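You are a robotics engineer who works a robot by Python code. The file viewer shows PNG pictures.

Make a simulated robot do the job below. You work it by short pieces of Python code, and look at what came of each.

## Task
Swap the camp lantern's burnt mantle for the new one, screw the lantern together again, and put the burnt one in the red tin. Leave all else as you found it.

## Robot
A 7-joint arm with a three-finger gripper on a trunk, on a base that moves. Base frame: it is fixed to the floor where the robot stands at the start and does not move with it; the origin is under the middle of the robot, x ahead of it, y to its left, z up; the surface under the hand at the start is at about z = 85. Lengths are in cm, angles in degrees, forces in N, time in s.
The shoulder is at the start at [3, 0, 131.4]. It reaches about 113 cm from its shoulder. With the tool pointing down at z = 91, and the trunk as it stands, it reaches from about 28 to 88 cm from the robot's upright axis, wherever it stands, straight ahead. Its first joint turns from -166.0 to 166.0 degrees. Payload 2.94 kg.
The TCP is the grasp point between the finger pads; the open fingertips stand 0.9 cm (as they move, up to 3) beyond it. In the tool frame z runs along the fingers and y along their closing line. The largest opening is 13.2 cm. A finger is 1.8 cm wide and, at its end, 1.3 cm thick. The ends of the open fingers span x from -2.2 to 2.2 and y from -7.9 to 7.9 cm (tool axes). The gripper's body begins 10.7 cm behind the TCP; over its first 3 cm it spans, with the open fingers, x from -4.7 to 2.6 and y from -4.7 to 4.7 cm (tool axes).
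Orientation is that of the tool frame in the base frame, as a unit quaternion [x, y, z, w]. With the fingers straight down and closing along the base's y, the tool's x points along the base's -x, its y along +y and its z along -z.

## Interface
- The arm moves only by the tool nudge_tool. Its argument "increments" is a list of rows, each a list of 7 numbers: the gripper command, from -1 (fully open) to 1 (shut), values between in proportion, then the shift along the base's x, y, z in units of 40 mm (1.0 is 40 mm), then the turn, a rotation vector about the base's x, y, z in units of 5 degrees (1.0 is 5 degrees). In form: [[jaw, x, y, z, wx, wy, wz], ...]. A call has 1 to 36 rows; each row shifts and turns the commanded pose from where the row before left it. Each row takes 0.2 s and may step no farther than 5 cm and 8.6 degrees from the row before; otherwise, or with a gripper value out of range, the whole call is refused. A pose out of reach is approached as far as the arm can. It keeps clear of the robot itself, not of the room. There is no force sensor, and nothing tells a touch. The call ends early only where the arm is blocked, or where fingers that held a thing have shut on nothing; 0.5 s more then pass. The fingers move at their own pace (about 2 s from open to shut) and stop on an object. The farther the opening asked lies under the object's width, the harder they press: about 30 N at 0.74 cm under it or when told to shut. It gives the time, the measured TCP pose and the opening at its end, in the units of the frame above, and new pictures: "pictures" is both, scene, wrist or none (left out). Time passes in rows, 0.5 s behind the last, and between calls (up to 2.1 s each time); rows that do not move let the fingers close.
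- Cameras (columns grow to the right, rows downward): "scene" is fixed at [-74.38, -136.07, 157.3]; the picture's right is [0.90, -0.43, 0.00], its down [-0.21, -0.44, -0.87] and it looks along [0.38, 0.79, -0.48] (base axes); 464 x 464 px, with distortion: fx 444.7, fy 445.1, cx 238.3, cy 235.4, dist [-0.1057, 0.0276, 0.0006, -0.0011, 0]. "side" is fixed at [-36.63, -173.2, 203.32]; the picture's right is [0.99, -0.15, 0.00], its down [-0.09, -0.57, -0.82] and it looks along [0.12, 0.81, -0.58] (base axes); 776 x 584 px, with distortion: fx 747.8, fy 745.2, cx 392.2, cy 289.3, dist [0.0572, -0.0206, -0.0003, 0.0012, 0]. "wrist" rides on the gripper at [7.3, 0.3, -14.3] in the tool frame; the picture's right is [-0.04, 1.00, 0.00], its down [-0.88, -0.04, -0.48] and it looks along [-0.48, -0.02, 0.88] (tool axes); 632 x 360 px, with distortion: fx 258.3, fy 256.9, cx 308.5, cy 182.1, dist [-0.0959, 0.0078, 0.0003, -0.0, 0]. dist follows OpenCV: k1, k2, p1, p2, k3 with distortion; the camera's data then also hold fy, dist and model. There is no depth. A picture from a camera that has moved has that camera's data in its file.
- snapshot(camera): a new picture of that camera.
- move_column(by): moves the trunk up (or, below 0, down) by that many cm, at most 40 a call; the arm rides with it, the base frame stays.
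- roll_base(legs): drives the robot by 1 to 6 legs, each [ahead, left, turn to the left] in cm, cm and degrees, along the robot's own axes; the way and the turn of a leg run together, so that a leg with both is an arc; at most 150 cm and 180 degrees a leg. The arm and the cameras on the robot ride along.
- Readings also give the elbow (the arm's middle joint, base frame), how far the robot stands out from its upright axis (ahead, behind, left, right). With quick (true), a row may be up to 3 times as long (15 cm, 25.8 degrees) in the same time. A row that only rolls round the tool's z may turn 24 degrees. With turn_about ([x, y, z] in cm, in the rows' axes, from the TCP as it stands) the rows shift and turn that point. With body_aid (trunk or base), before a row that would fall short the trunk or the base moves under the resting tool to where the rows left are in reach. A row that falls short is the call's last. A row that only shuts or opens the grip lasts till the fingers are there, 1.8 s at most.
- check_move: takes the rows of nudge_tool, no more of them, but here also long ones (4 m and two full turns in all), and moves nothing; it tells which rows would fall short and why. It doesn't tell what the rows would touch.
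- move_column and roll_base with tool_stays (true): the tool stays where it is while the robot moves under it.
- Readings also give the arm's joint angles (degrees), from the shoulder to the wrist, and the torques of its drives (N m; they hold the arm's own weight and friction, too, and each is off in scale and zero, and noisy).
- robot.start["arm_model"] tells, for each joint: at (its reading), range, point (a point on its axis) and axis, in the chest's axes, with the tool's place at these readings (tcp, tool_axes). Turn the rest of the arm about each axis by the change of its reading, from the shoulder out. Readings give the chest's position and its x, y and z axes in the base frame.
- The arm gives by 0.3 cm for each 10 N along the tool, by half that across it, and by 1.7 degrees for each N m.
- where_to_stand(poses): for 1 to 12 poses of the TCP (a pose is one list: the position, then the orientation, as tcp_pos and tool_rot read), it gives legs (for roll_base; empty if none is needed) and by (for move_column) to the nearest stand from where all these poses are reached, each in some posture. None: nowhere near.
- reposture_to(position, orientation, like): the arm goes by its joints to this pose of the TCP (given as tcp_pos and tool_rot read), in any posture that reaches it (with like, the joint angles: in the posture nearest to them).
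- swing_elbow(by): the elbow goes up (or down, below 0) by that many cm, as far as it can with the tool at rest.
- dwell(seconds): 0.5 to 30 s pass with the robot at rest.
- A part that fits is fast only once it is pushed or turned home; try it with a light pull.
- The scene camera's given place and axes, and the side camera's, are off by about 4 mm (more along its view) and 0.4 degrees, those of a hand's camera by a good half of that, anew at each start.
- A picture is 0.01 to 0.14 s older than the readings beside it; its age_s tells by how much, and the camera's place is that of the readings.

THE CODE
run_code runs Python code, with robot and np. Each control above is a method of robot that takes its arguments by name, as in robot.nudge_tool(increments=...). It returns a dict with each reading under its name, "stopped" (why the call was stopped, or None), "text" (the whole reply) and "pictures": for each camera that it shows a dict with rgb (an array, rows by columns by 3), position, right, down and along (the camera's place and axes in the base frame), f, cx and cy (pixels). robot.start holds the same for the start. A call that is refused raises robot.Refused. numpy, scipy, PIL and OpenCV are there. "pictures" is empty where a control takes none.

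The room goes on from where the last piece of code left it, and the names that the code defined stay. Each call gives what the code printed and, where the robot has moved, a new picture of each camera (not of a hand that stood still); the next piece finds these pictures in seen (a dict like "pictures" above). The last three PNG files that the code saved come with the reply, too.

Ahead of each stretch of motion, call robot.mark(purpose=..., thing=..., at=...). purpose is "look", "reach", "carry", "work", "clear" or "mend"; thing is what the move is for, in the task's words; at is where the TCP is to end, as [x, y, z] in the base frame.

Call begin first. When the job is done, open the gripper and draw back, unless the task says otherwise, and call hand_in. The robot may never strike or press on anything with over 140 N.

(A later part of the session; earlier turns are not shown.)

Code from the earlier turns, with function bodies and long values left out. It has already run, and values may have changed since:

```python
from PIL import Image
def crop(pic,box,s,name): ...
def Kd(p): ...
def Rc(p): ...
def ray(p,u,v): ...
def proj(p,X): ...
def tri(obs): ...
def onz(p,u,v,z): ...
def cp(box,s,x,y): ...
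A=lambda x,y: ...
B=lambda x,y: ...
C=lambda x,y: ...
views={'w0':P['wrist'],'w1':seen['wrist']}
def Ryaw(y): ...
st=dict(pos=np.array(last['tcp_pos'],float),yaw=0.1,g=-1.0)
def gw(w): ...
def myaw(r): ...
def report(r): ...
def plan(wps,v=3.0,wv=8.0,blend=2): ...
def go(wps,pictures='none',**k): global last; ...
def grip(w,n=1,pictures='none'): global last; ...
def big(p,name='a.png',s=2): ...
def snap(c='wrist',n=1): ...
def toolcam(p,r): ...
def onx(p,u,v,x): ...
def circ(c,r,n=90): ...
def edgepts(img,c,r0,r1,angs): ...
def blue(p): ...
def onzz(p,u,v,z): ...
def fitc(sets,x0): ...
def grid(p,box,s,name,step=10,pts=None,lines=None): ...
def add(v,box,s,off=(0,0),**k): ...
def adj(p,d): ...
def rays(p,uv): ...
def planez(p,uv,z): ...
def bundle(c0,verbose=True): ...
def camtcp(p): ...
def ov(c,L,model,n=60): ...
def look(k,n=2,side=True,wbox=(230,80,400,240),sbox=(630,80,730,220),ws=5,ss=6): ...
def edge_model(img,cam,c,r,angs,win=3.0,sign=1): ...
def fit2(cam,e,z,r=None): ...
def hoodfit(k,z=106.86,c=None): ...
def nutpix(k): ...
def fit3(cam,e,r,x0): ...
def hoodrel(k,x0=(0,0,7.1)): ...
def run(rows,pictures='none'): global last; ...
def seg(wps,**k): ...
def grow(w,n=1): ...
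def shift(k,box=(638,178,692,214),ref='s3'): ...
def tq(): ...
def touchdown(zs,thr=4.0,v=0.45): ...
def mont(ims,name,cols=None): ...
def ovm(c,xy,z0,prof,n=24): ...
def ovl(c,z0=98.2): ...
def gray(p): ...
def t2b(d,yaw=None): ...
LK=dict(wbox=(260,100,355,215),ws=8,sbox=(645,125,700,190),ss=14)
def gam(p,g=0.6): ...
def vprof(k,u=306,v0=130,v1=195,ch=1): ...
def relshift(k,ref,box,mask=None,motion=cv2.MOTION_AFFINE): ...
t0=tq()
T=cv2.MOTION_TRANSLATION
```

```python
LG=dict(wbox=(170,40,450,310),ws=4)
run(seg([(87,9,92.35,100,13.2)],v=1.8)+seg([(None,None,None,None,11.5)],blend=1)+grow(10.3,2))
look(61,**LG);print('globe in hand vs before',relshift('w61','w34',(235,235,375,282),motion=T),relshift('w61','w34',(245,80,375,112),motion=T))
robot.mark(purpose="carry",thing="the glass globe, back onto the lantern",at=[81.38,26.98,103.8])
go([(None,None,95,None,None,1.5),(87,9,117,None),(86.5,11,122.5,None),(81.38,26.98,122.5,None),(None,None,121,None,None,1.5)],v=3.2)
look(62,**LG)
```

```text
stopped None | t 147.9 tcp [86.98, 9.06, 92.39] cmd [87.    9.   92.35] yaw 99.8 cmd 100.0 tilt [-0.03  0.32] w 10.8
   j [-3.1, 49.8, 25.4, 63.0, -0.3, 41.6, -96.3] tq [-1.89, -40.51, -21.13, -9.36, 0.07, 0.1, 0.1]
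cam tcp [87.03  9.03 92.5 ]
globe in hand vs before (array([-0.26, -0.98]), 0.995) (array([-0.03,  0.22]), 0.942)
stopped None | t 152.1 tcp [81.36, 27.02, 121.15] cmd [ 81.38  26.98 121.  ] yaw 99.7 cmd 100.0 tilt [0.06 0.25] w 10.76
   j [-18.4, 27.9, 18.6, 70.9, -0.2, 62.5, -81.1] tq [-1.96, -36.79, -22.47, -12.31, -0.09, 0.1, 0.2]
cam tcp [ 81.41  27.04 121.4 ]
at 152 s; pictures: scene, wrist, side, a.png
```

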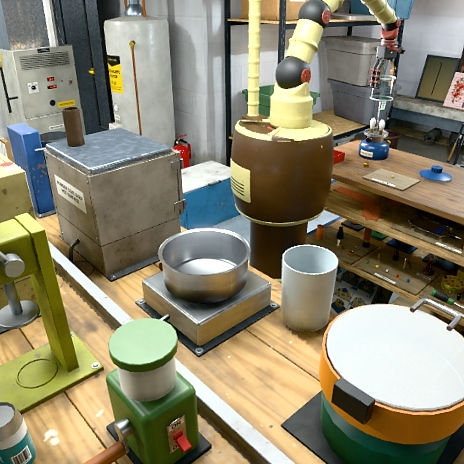

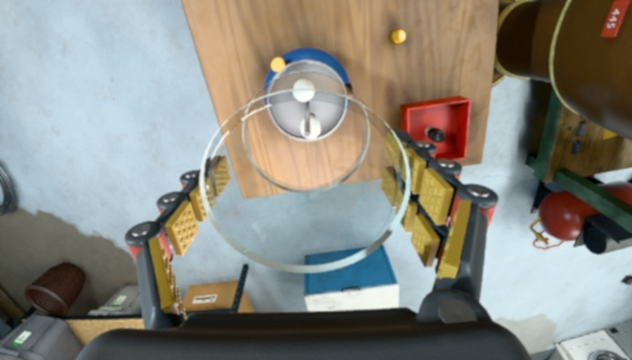

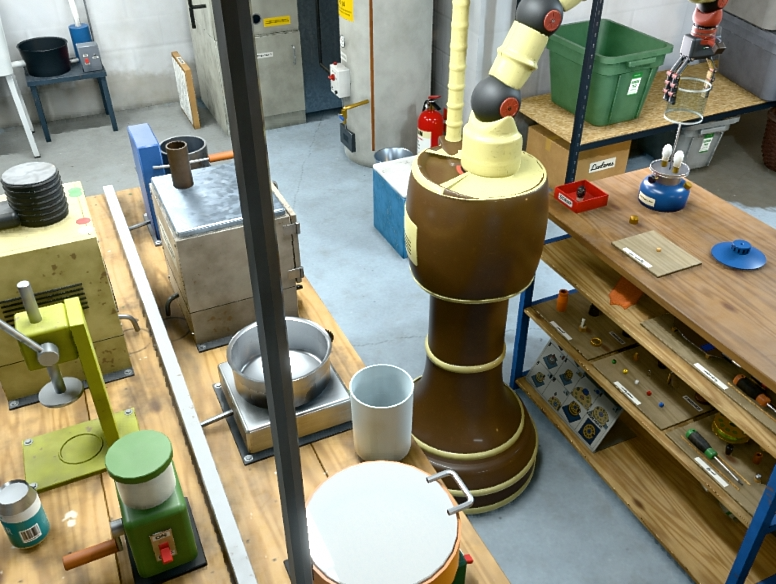

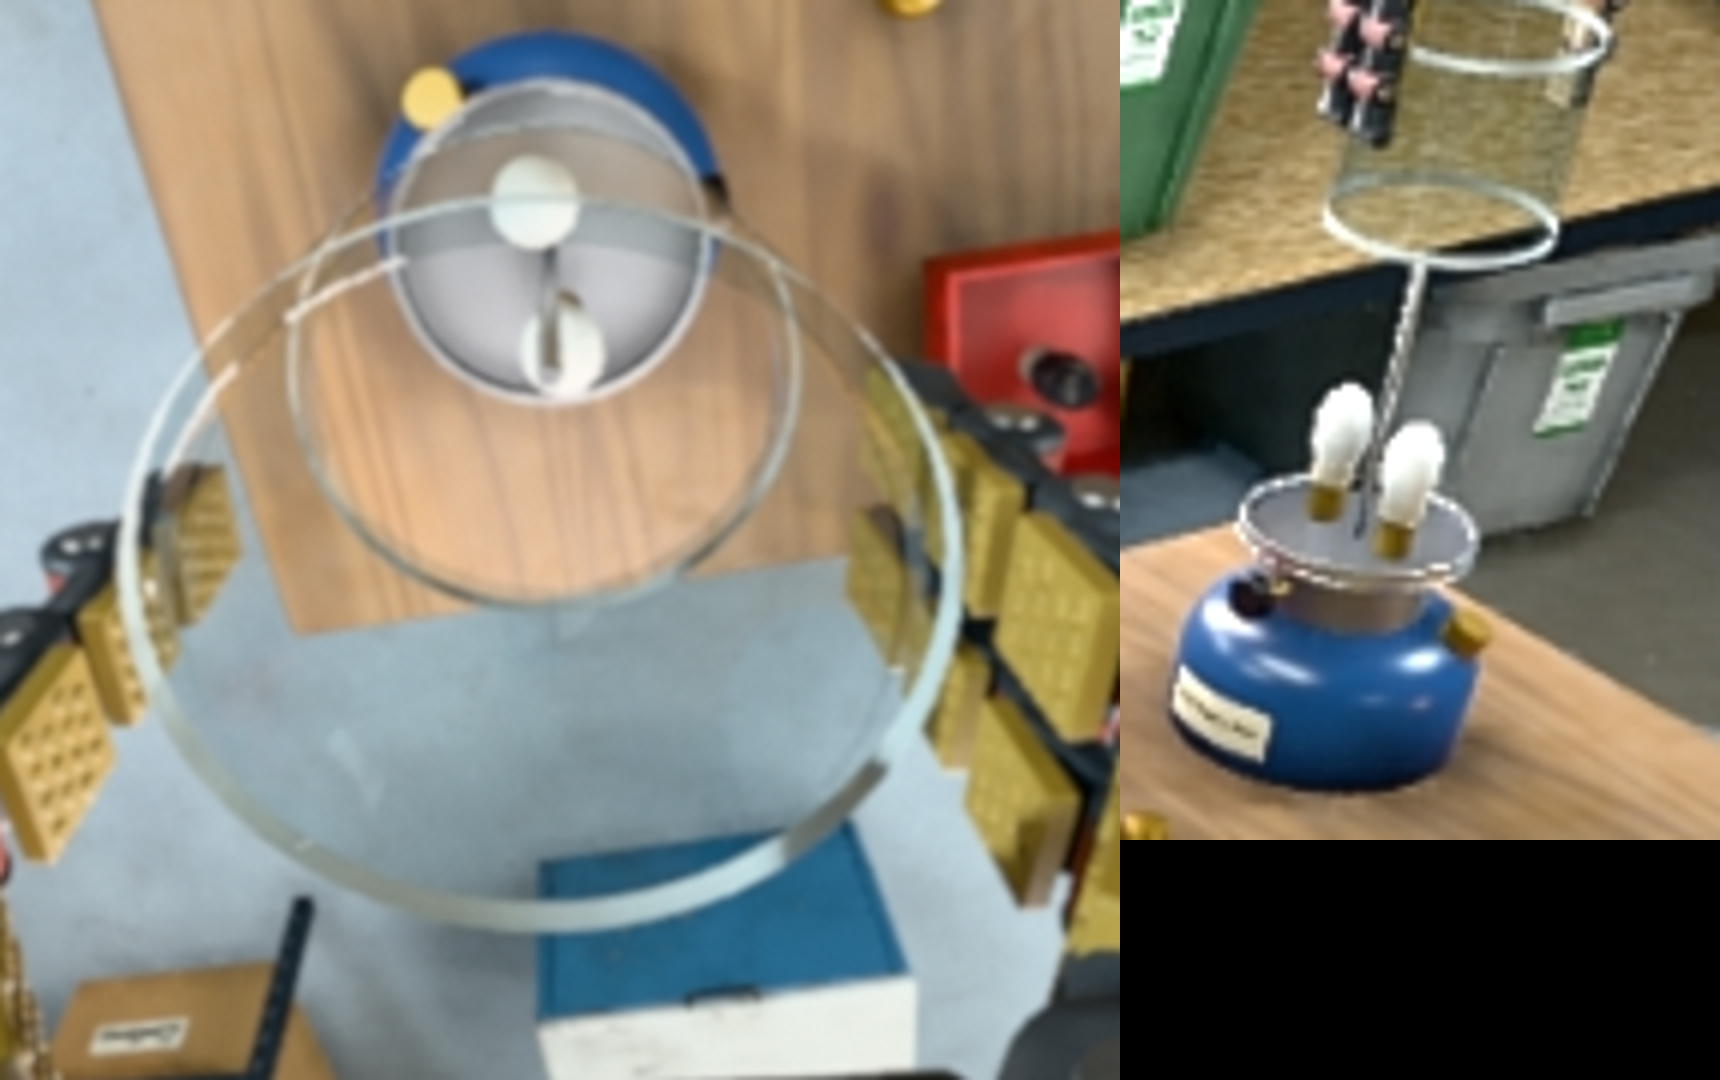

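```python
go([(None,None,113,None),(None,None,105.8,None,None,1.2)],v=2.2)
look(63,**LG)
print('tank',relshift('w63','w32',(250,42,360,66),motion=T),'cap',relshift('w63','w32',(246,55,276,80),motion=T),'rod',relshift('w63','w32',(295,225,320,256),motion=T),'white',relshift('w63','w32',(290,145,335,205),motion=T),'globe',relshift('w63','w32',(235,255,375,282),motion=T))
mont([grid(views[k],(225,40,390,280),5,None) for k in('w32','w63')],'b.png')
```

```text
stopped None | t 154.6 tcp [81.47, 26.95, 105.87] cmd [ 81.38  26.98 105.8 ] yaw 99.7 cmd 100.0 tilt [0.06 0.25] w 10.76
   j [-18.4, 35.5, 24.7, 71.2, -0.2, 48.4, -81.1] tq [-1.72, -37.42, -22.74, -10.59, 0.0, 0.04, 0.2]
cam tcp [ 81.46  27.22 105.87]
tank (array([-0.13,  1.56]), 0.885) cap (array([-0.15,  1.24]), 0.985) rod (array([1.22, 2.06]), 0.966) white (array([0.13, 1.25]), 0.947) globe (array([-0.54, -0.65]), 0.985)
at 155 s; pictures: scene, wrist, side, a.png, b.png
```

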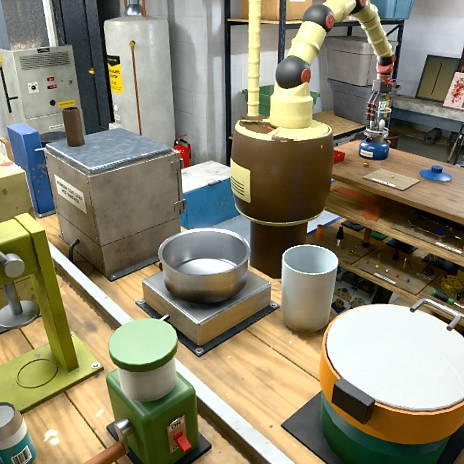

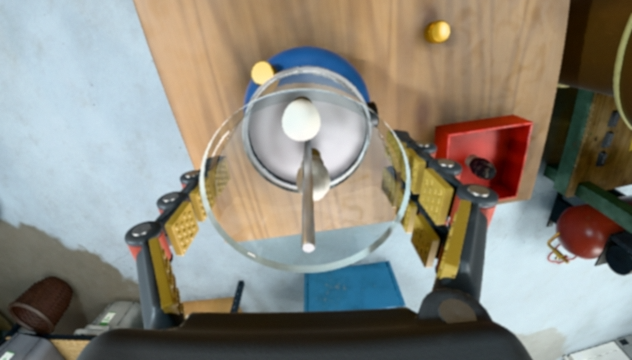

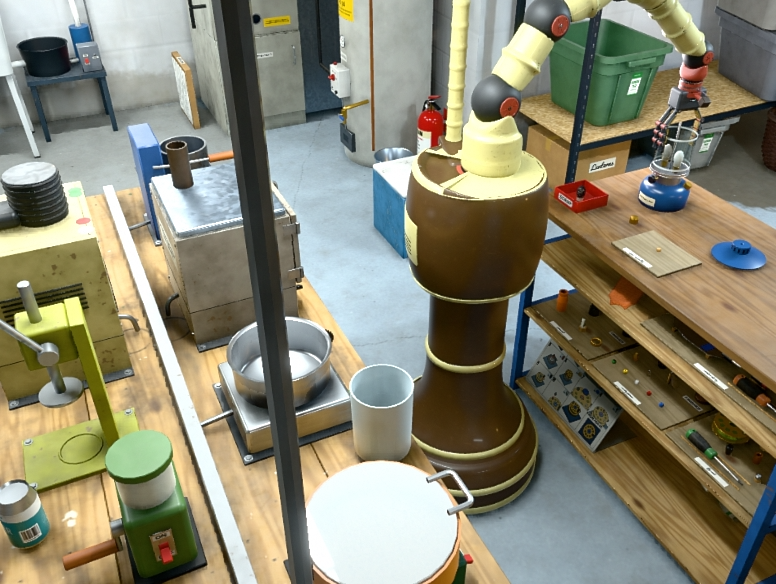

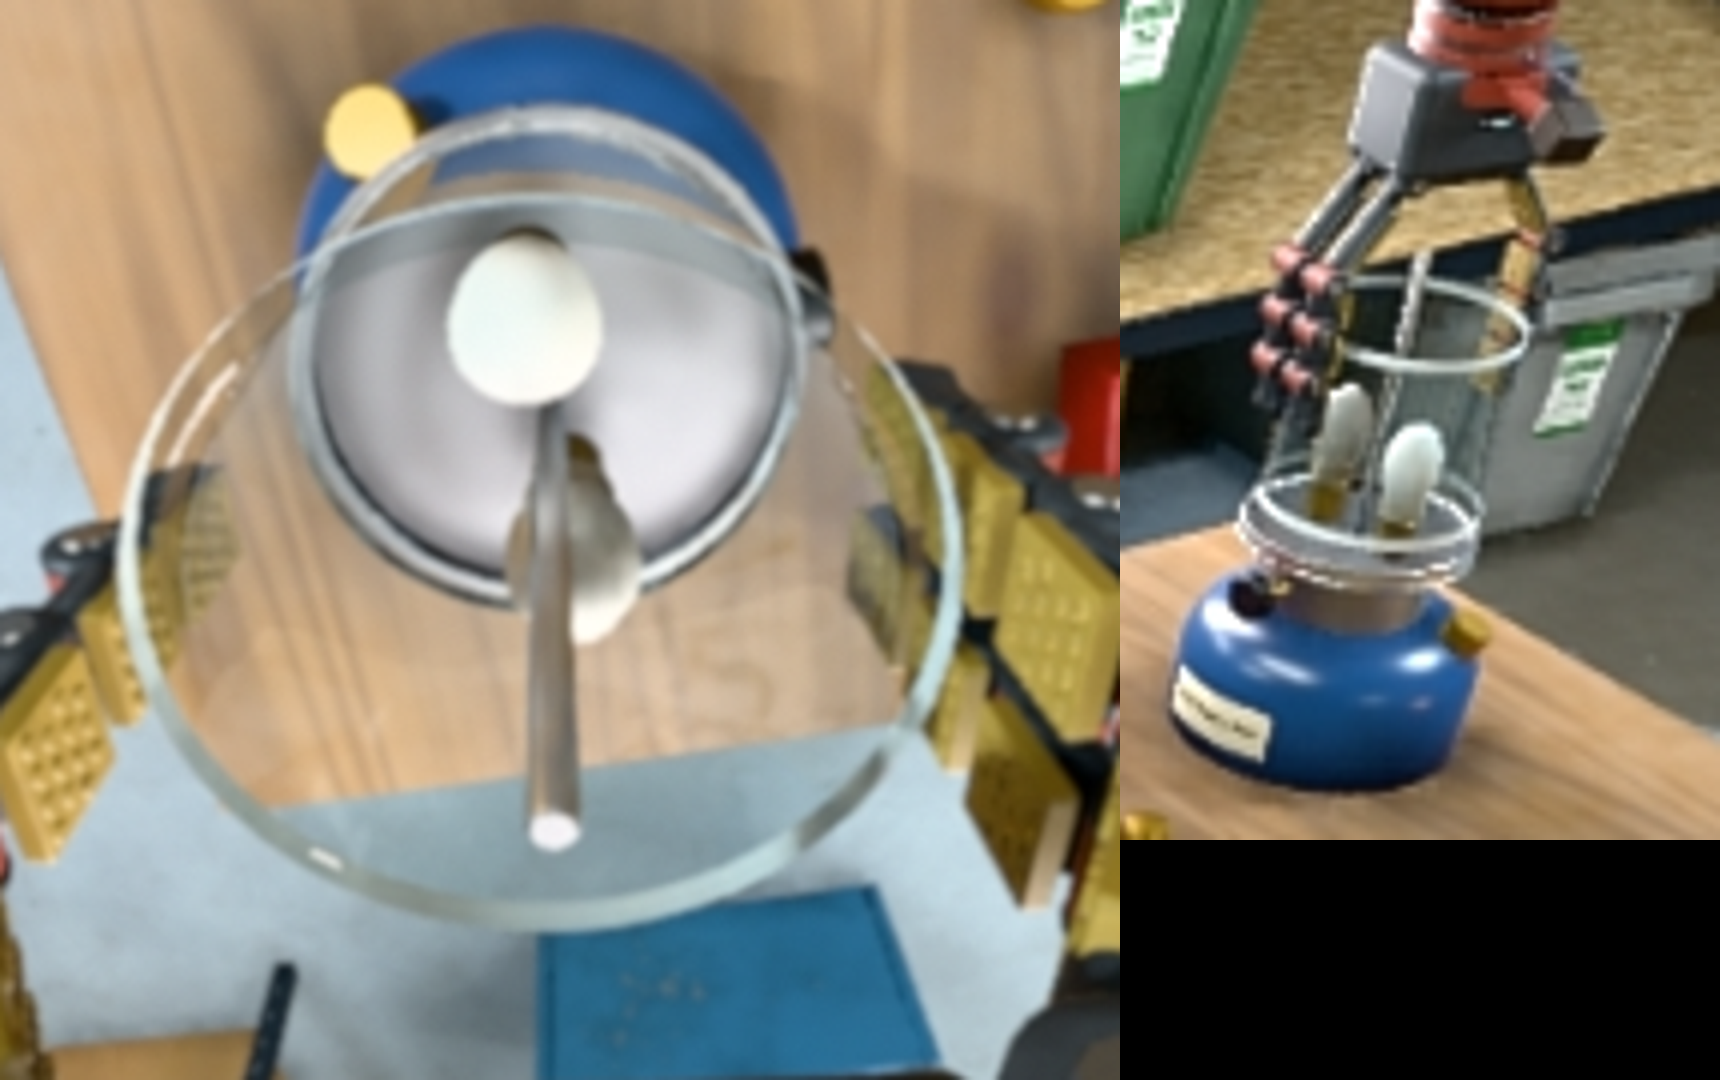

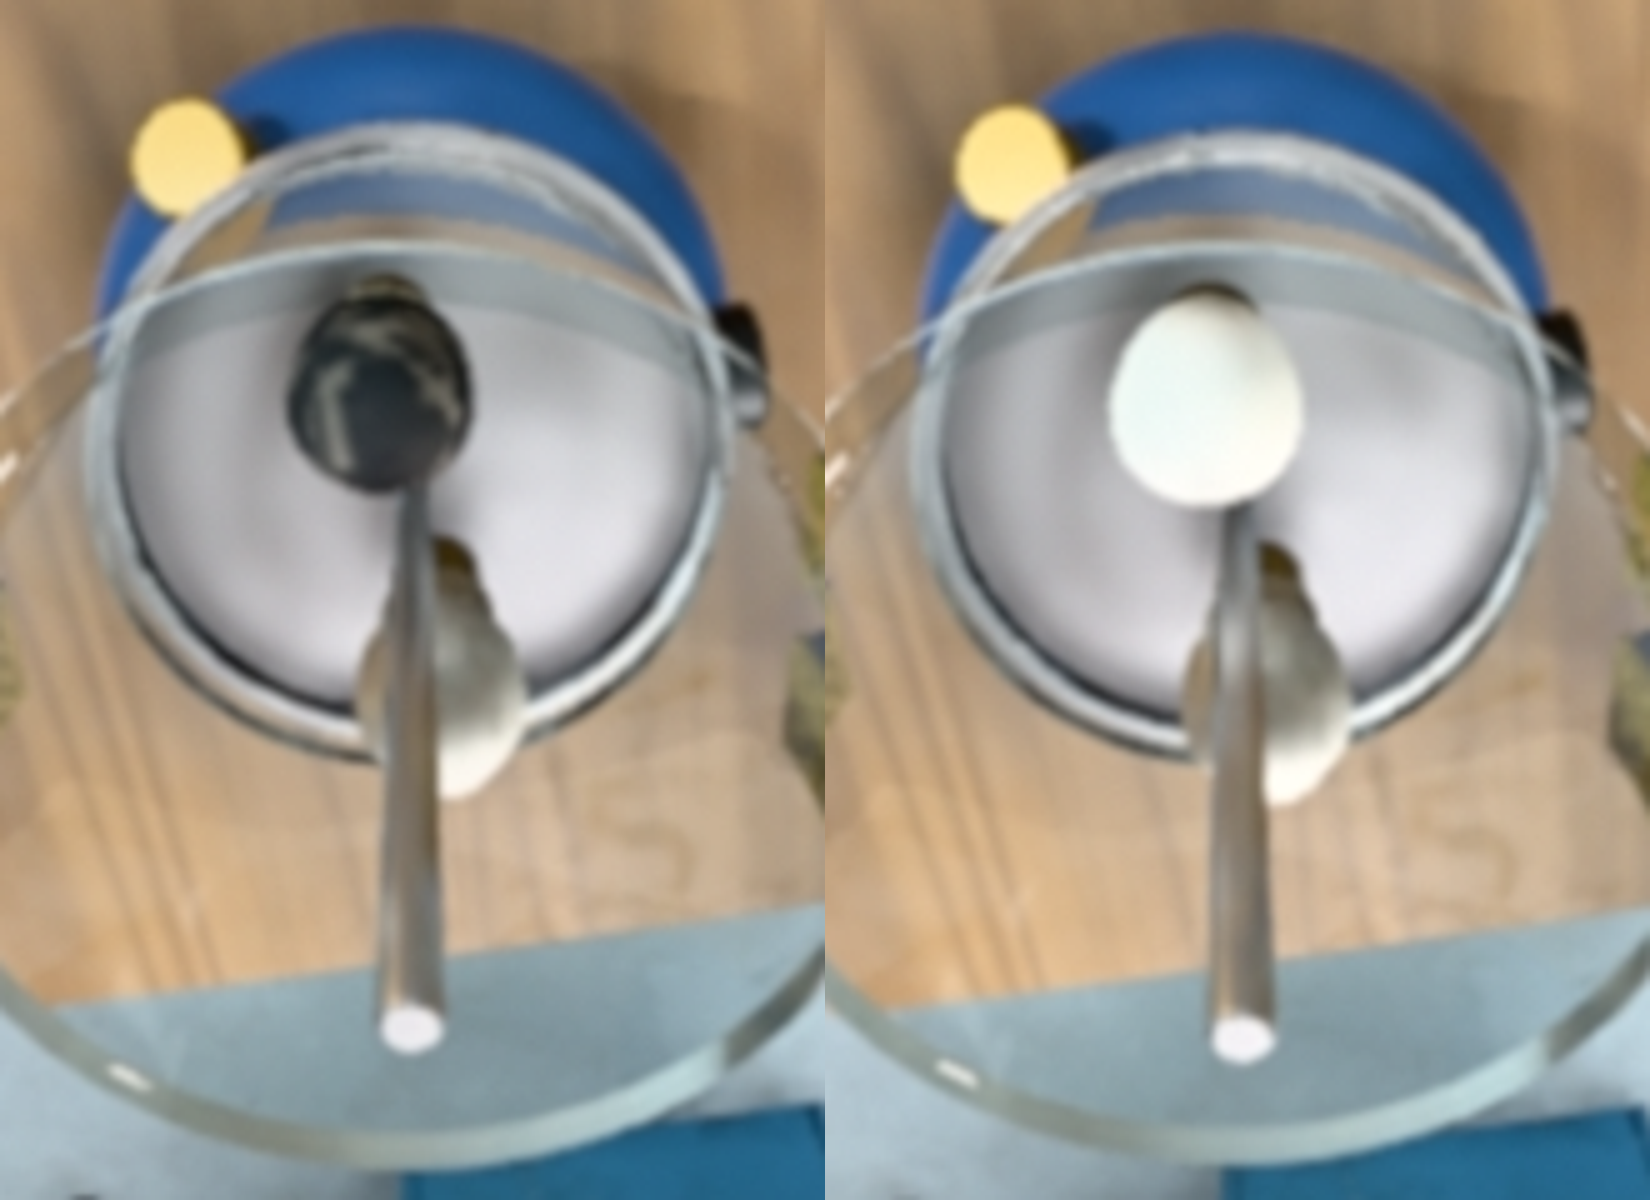

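```python
xy=st['pos'][:2]+t2b([-0.09,0.0]);t0=tq()
go([(xy[0],xy[1],105.1,None),(None,None,103.95,None,None,0.3)],v=0.4,blend=1);print(tq()-t0)
if tq()-t0<5:
    go([(None,None,103.6,None)],v=0.3,blend=1);print(tq()-t0)
look(64,**LG)
print('cap',relshift('w64','w31',(243,57,274,84),motion=T),'rod',relshift('w64','w31',(295,265,320,296),motion=T),'globe',relshift('w64','w31',(235,255,375,282),motion=T),'side rim',relshift('s64','s31',(668,140,698,150),motion=T))
mont([grid(views[k],(640,112,705,190),12,None) for k in('s31','s64')],'b.png')
```

```text
stopped None | t 156.2 tcp [81.4, 27.18, 104.02] cmd [ 81.36  27.07 103.95] yaw 99.7 cmd 100.0 tilt [0.06 0.25] w 10.76
   j [-18.5, 36.8, 25.3, 70.7, -0.2, 47.0, -81.0] tq [-1.67, -37.43, -22.58, -10.95, -0.04, 0.23, 0.1]
-0.20999999999999375
stopped None | t 156.7 tcp [81.42, 27.18, 104.0] cmd [ 81.36  27.07 103.6 ] yaw 99.7 cmd 100.0 tilt [0.06 0.25] w 10.82
   j [-18.5, 37.1, 25.2, 70.5, -0.2, 47.1, -81.0] tq [-2.2, -33.56, -19.24, -8.74, 0.13, -0.24, 0.16]
9.21
cam tcp [ 81.42  27.2  104.05]
cap (array([0.83, 0.75]), 0.997) rod (array([ 2.47, -1.89]), 0.974) globe (array([ 2.01, -1.19]), 0.964) side rim (array([ 0.3 , -0.02]), 0.95)
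at 157 s; pictures: scene, wrist, side, a.png, b.png
```

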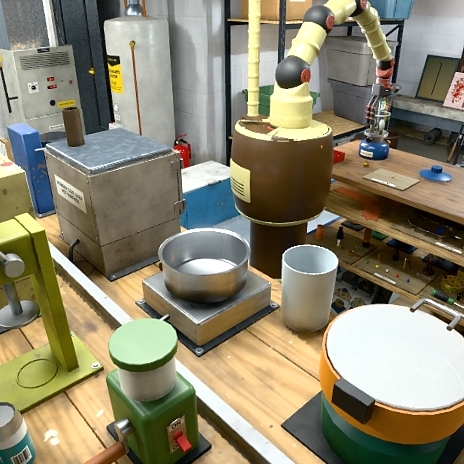

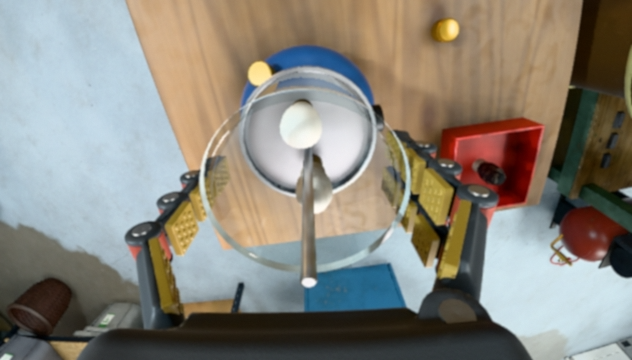

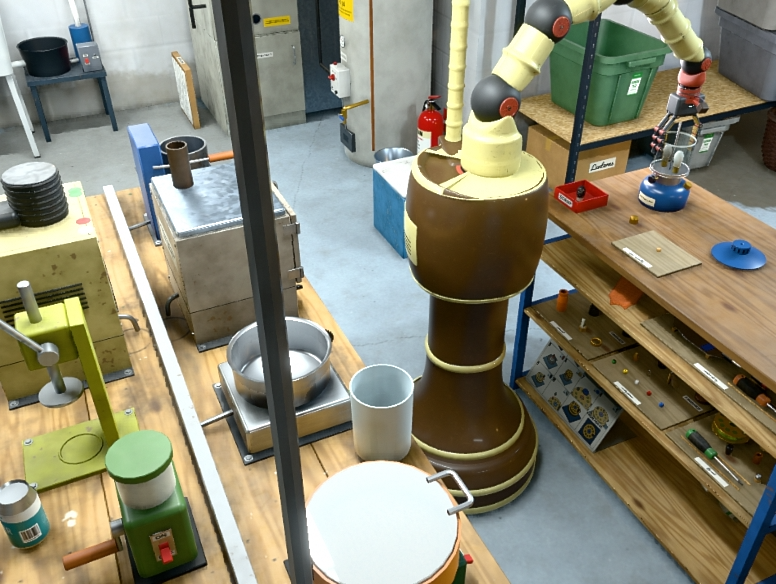

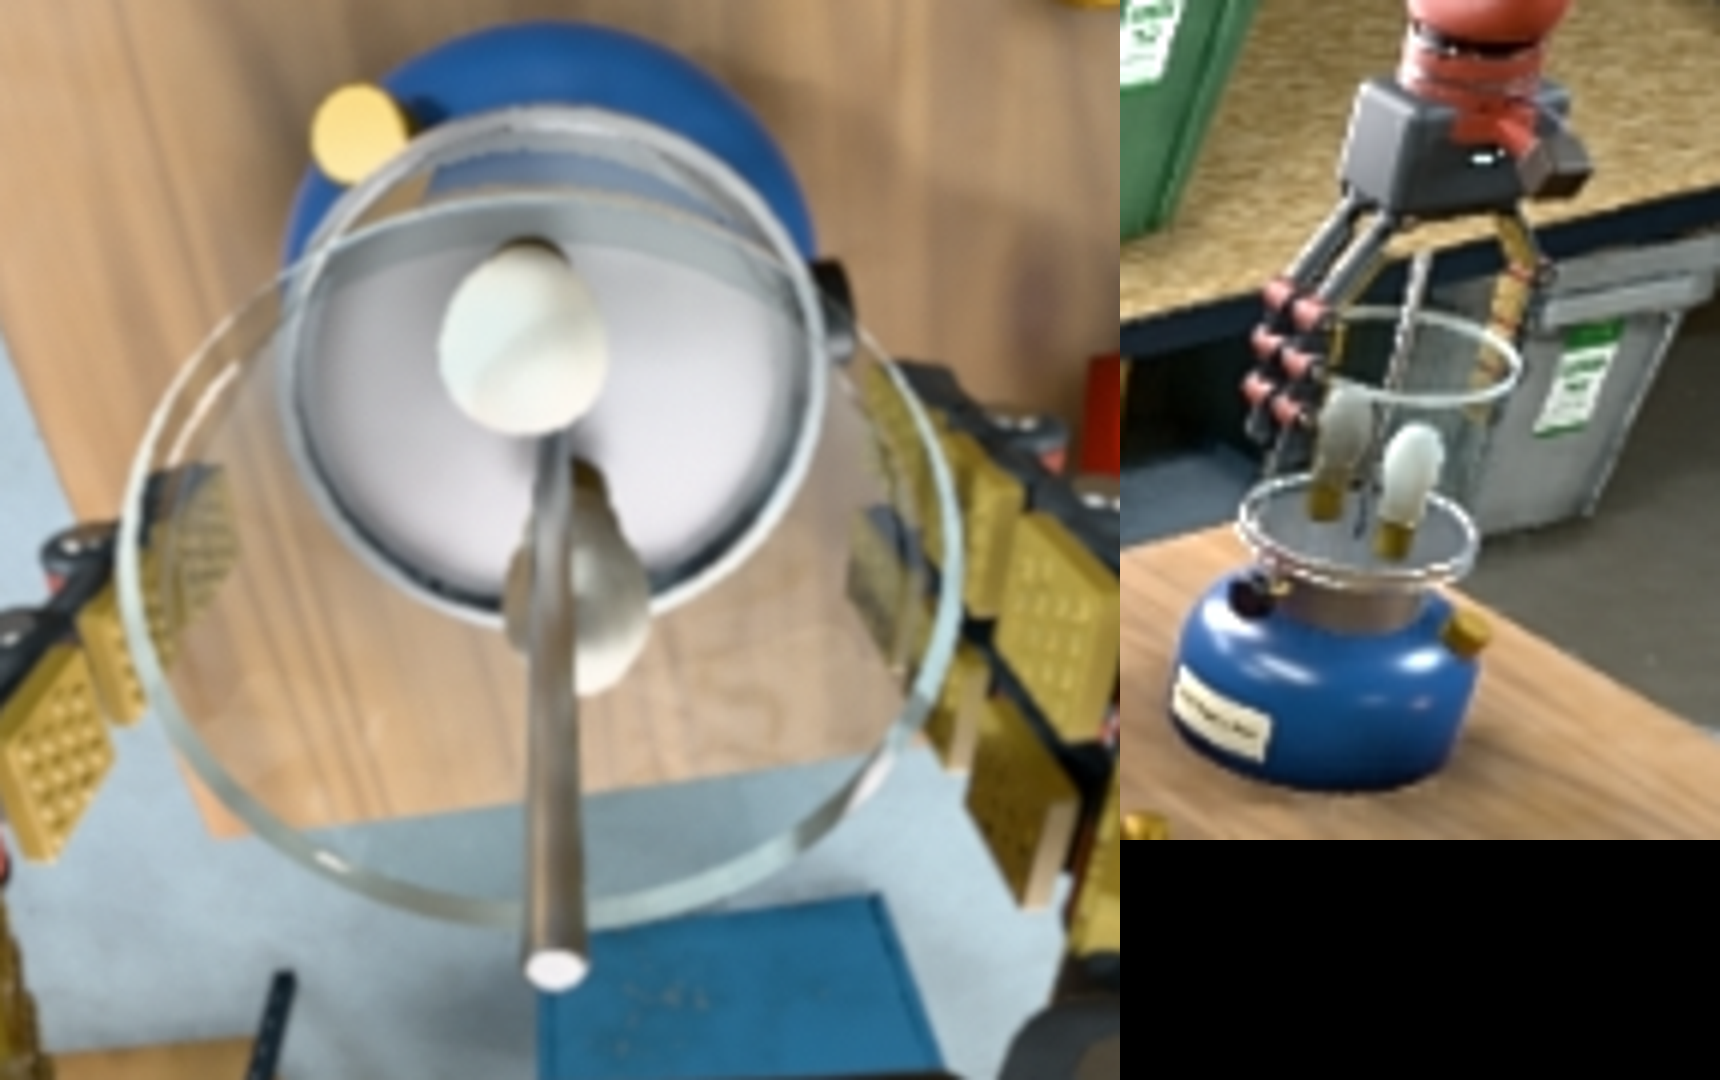

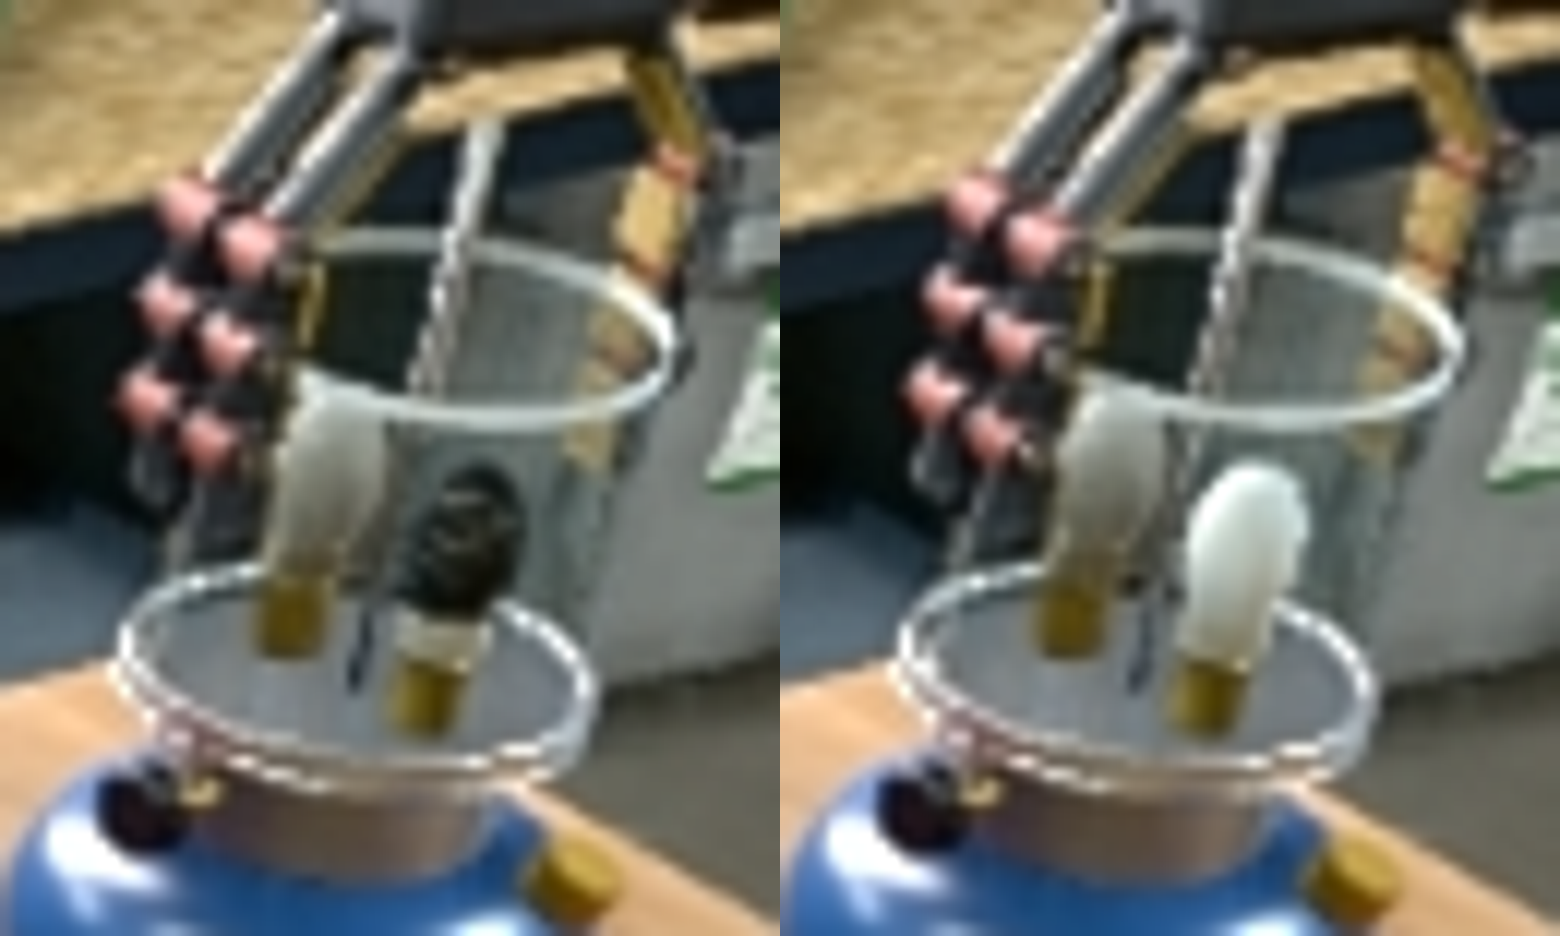

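```python
robot.mark(purpose="clear",thing="the glass globe",at=[81.38,26.98,116])
run(seg([(81.28,27.09,103.9,None)],blend=2)+grow(13.2)+seg([(81.33,27.03,116,None)],v=2.8))
look(65,**LG);mont([grid(views[k],(235,40,380,195),6,None) for k in('w28','w65')],'b.png');print('rim',relshift('s65','s28',(655,128,700,150),motion=T))
robot.mark(purpose="reach",thing="the lantern's hood",at=[88,-8,90.5])
go([(83.5,16,116,None,11),(87.5,-5,104,None,7.5),(88,-8,99,None,7),(88,-8,96,None,6.6,2)],v=3.8)
look(66,sbox=(680,180,776,290));c,_=hoodrel('w66',(0.1,0,10.4));print(c)
```

```text
stopped None | t 159.6 tcp [81.35, 27.06, 116.01] cmd [ 81.33  27.03 116.  ] yaw 99.7 cmd 100.0 tilt [0.13 0.34] w 13.15
   j [-18.5, 29.8, 21.1, 71.5, -0.2, 57.5, -81.0] tq [-1.9, -35.61, -22.56, -12.35, -0.01, 0.32, 0.18]
cam tcp [ 81.47  27.08 116.17]
rim (array([ 0.09, -0.06]), 0.991)
stopped None | t 163.4 tcp [88.15, -7.91, 96.12] cmd [88. -8. 96.] yaw 99.7 cmd 100.0 tilt [-0.18  0.15] w 6.6
   j [10.4, 49.0, 24.0, 60.5, -0.1, 45.9, -109.9] tq [-0.43, -40.52, -22.14, -10.05, -0.04, 0.06, 0.17]
cam tcp [88.07 -7.95 96.21]
[ 0.188  0.105 10.452]
at 163 s; pictures: scene, wrist, side, b.png, a.png
```

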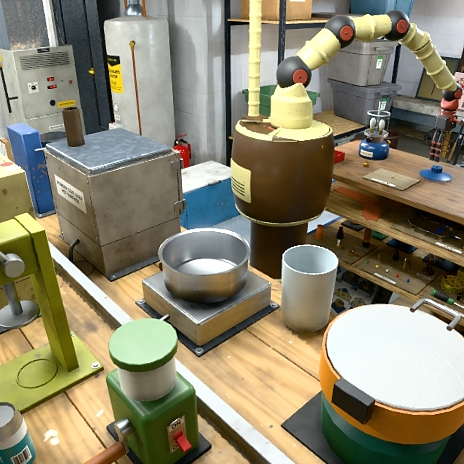

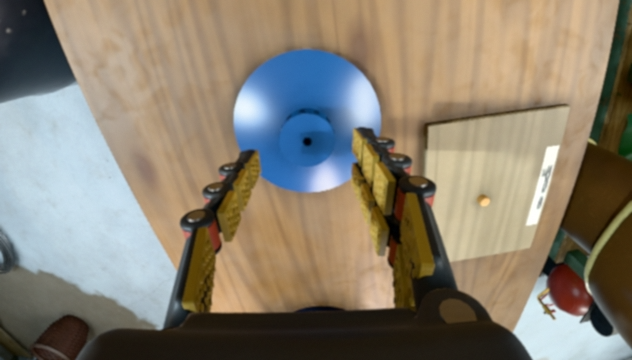

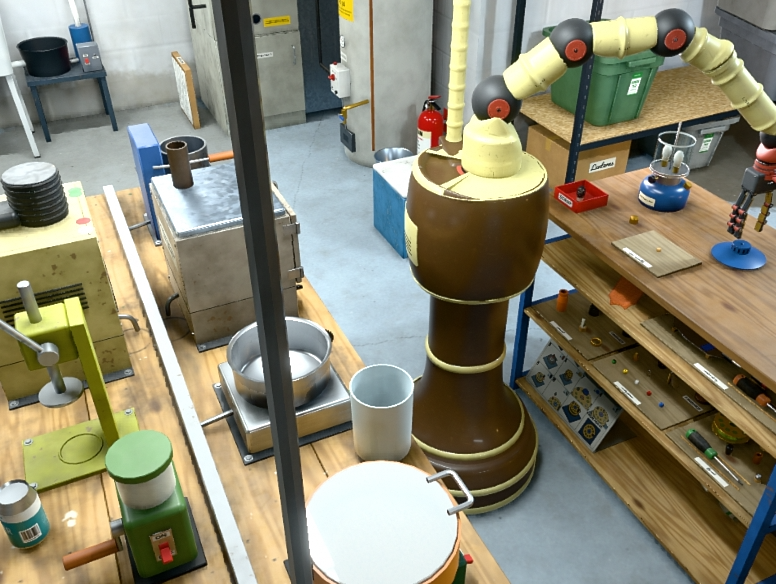

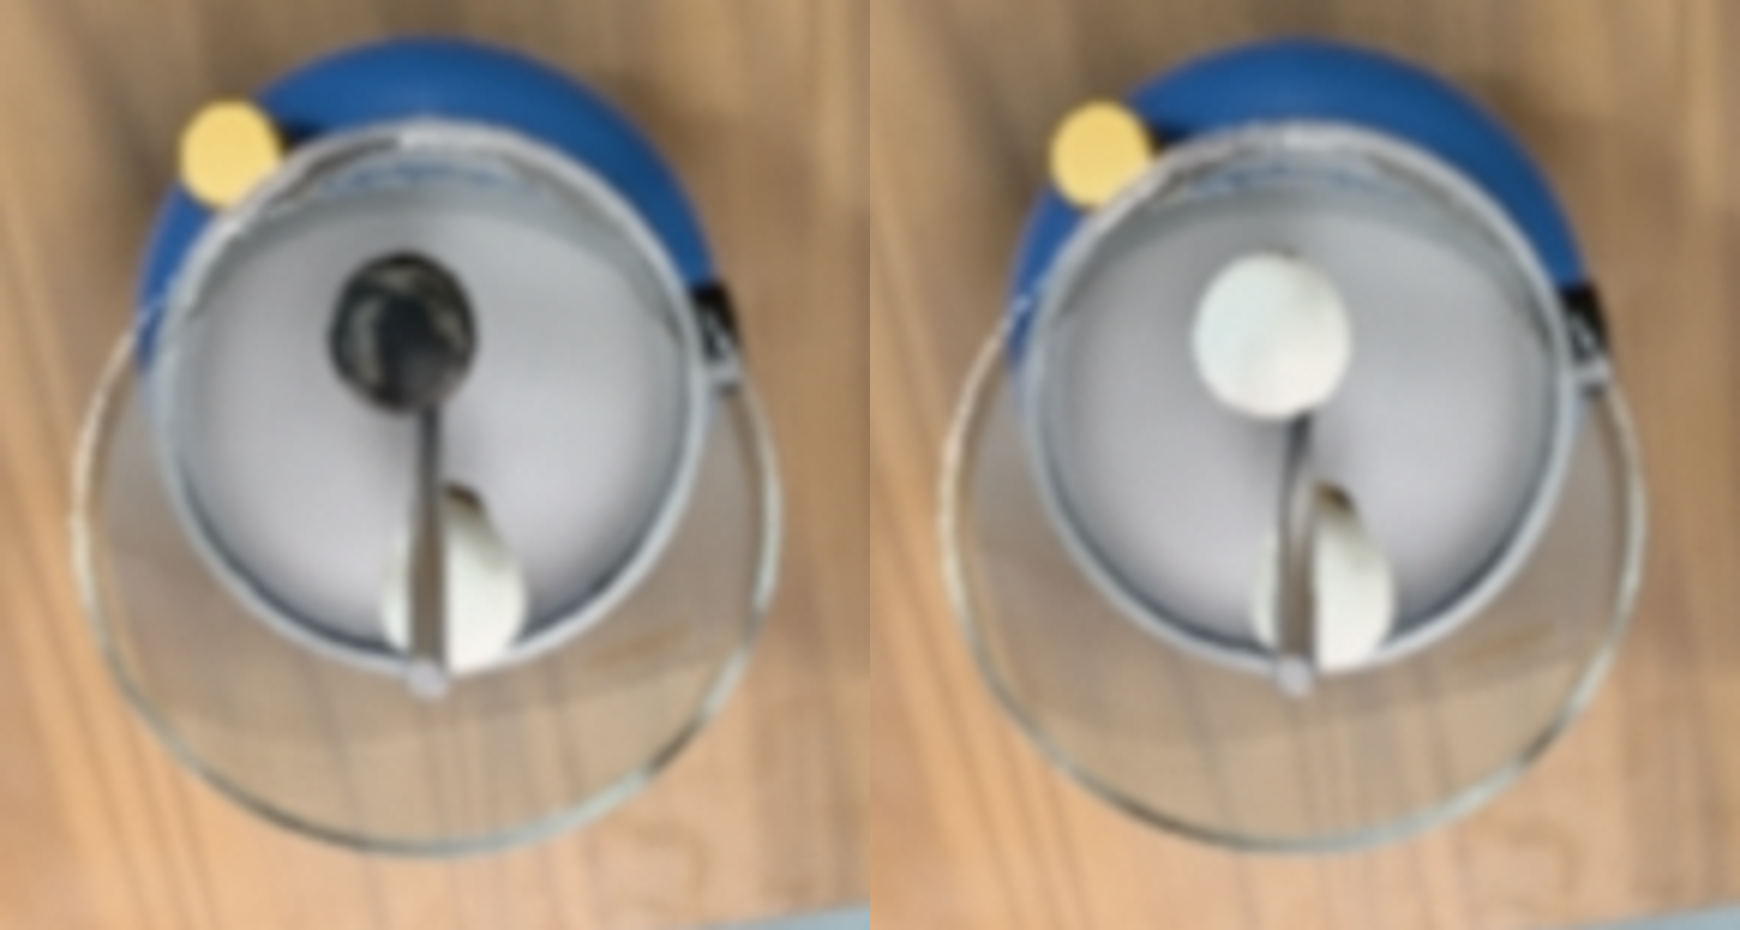

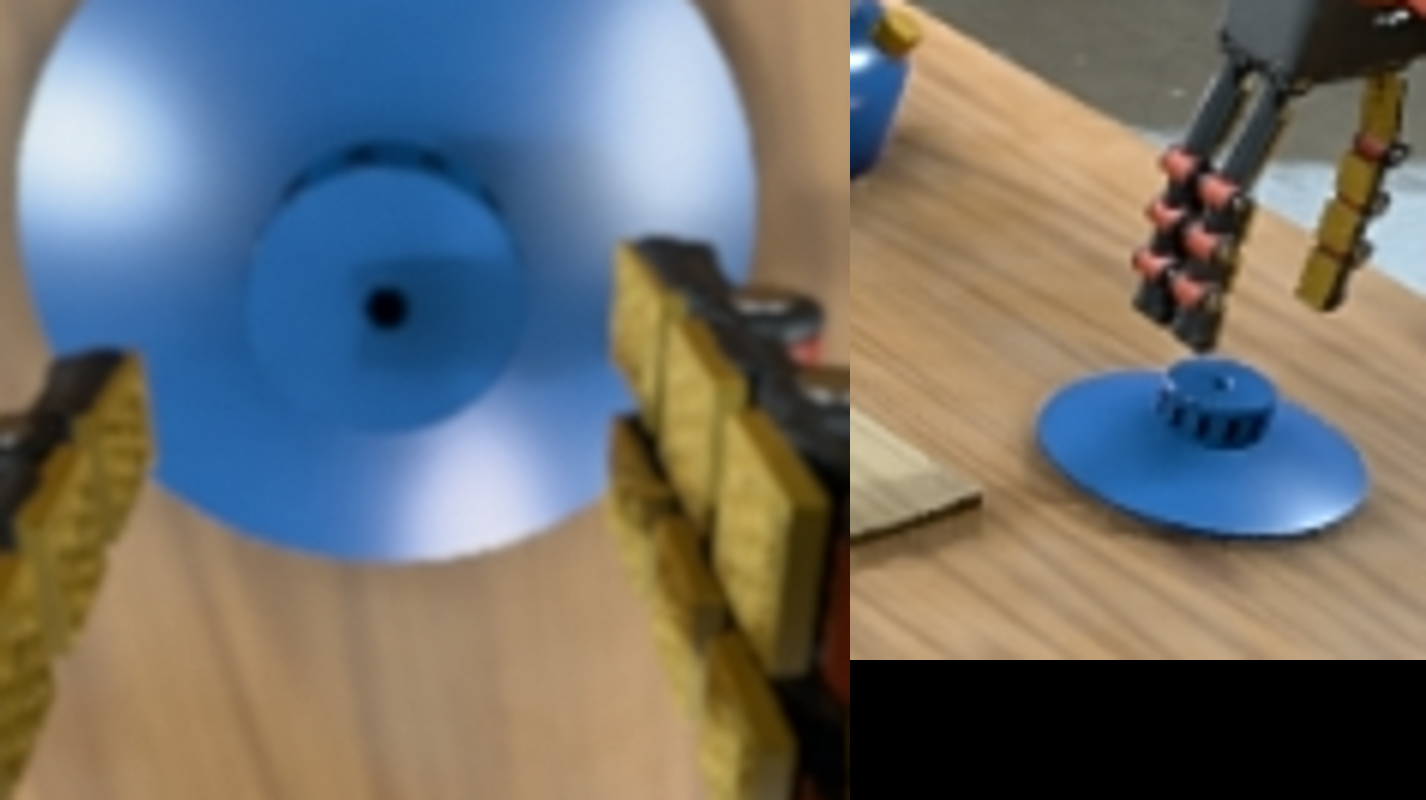

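```python
xy=st['pos'][:2]+t2b([0.03,0.05])
run(seg([(xy[0],xy[1],90.42,None,6.0)],v=1.5)+seg([(None,None,None,None,5.1)],blend=1)+grow(3.9,2))
look(67,sbox=(680,180,776,290));print(hoodrel('w67',(0.1,0,4.9)))
robot.mark(purpose="carry",thing="the hood, back onto the lantern",at=[81.38,26.98,111.85])
go([(None,None,93,None,None,1.5),(88,-8,110,None),(87,2,120.5,None),(81.38,26.98,121.5,None),(None,None,120,None,None,1.2)],v=3.4)
look(68,n=3);print(hoodrel('w68',(0.1,0,4.9)),hoodrel('w24',(0.1,0,4.9)))
print('side hood',relshift('s68','s24',(656,95,714,124),motion=T))
mont([grid(views[k],(130,0,600,260),2,None) for k in('w24','w68')],'b.png')
```

```text
stopped None | t 166.2 tcp [87.92, -8.05, 90.47] cmd [87.96 -8.04 90.42] yaw 99.7 cmd 100.0 tilt [-0.26  0.22] w 4.66
   j [10.4, 54.3, 24.6, 57.7, -0.3, 42.9, -109.8] tq [-1.05, -41.59, -22.05, -9.74, 0.09, -0.1, 0.25]
cam tcp [88.15 -7.91 90.54]
(array([0.161, 0.042, 4.825]), np.float64(0.015))
stopped None | t 171.5 tcp [81.46, 27.12, 120.01] cmd [ 81.38  26.98 120.  ] yaw 99.7 cmd 100.0 tilt [-0.26  0.22] w 4.66
   j [-18.6, 27.8, 20.0, 70.6, -0.3, 61.2, -80.9] tq [-1.75, -35.56, -22.44, -12.69, -0.12, 0.15, 0.24]
cam tcp [ 81.52  27.18 120.2 ]
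(array([0.142, 0.066, 4.838]), np.float64(0.024)) (array([0.142, 0.055, 4.856]), np.float64(0.026))
side hood (array([-0.41, -0.17]), 0.959)
at 171 s; pictures: scene, wrist, side, a.png, b.png
```

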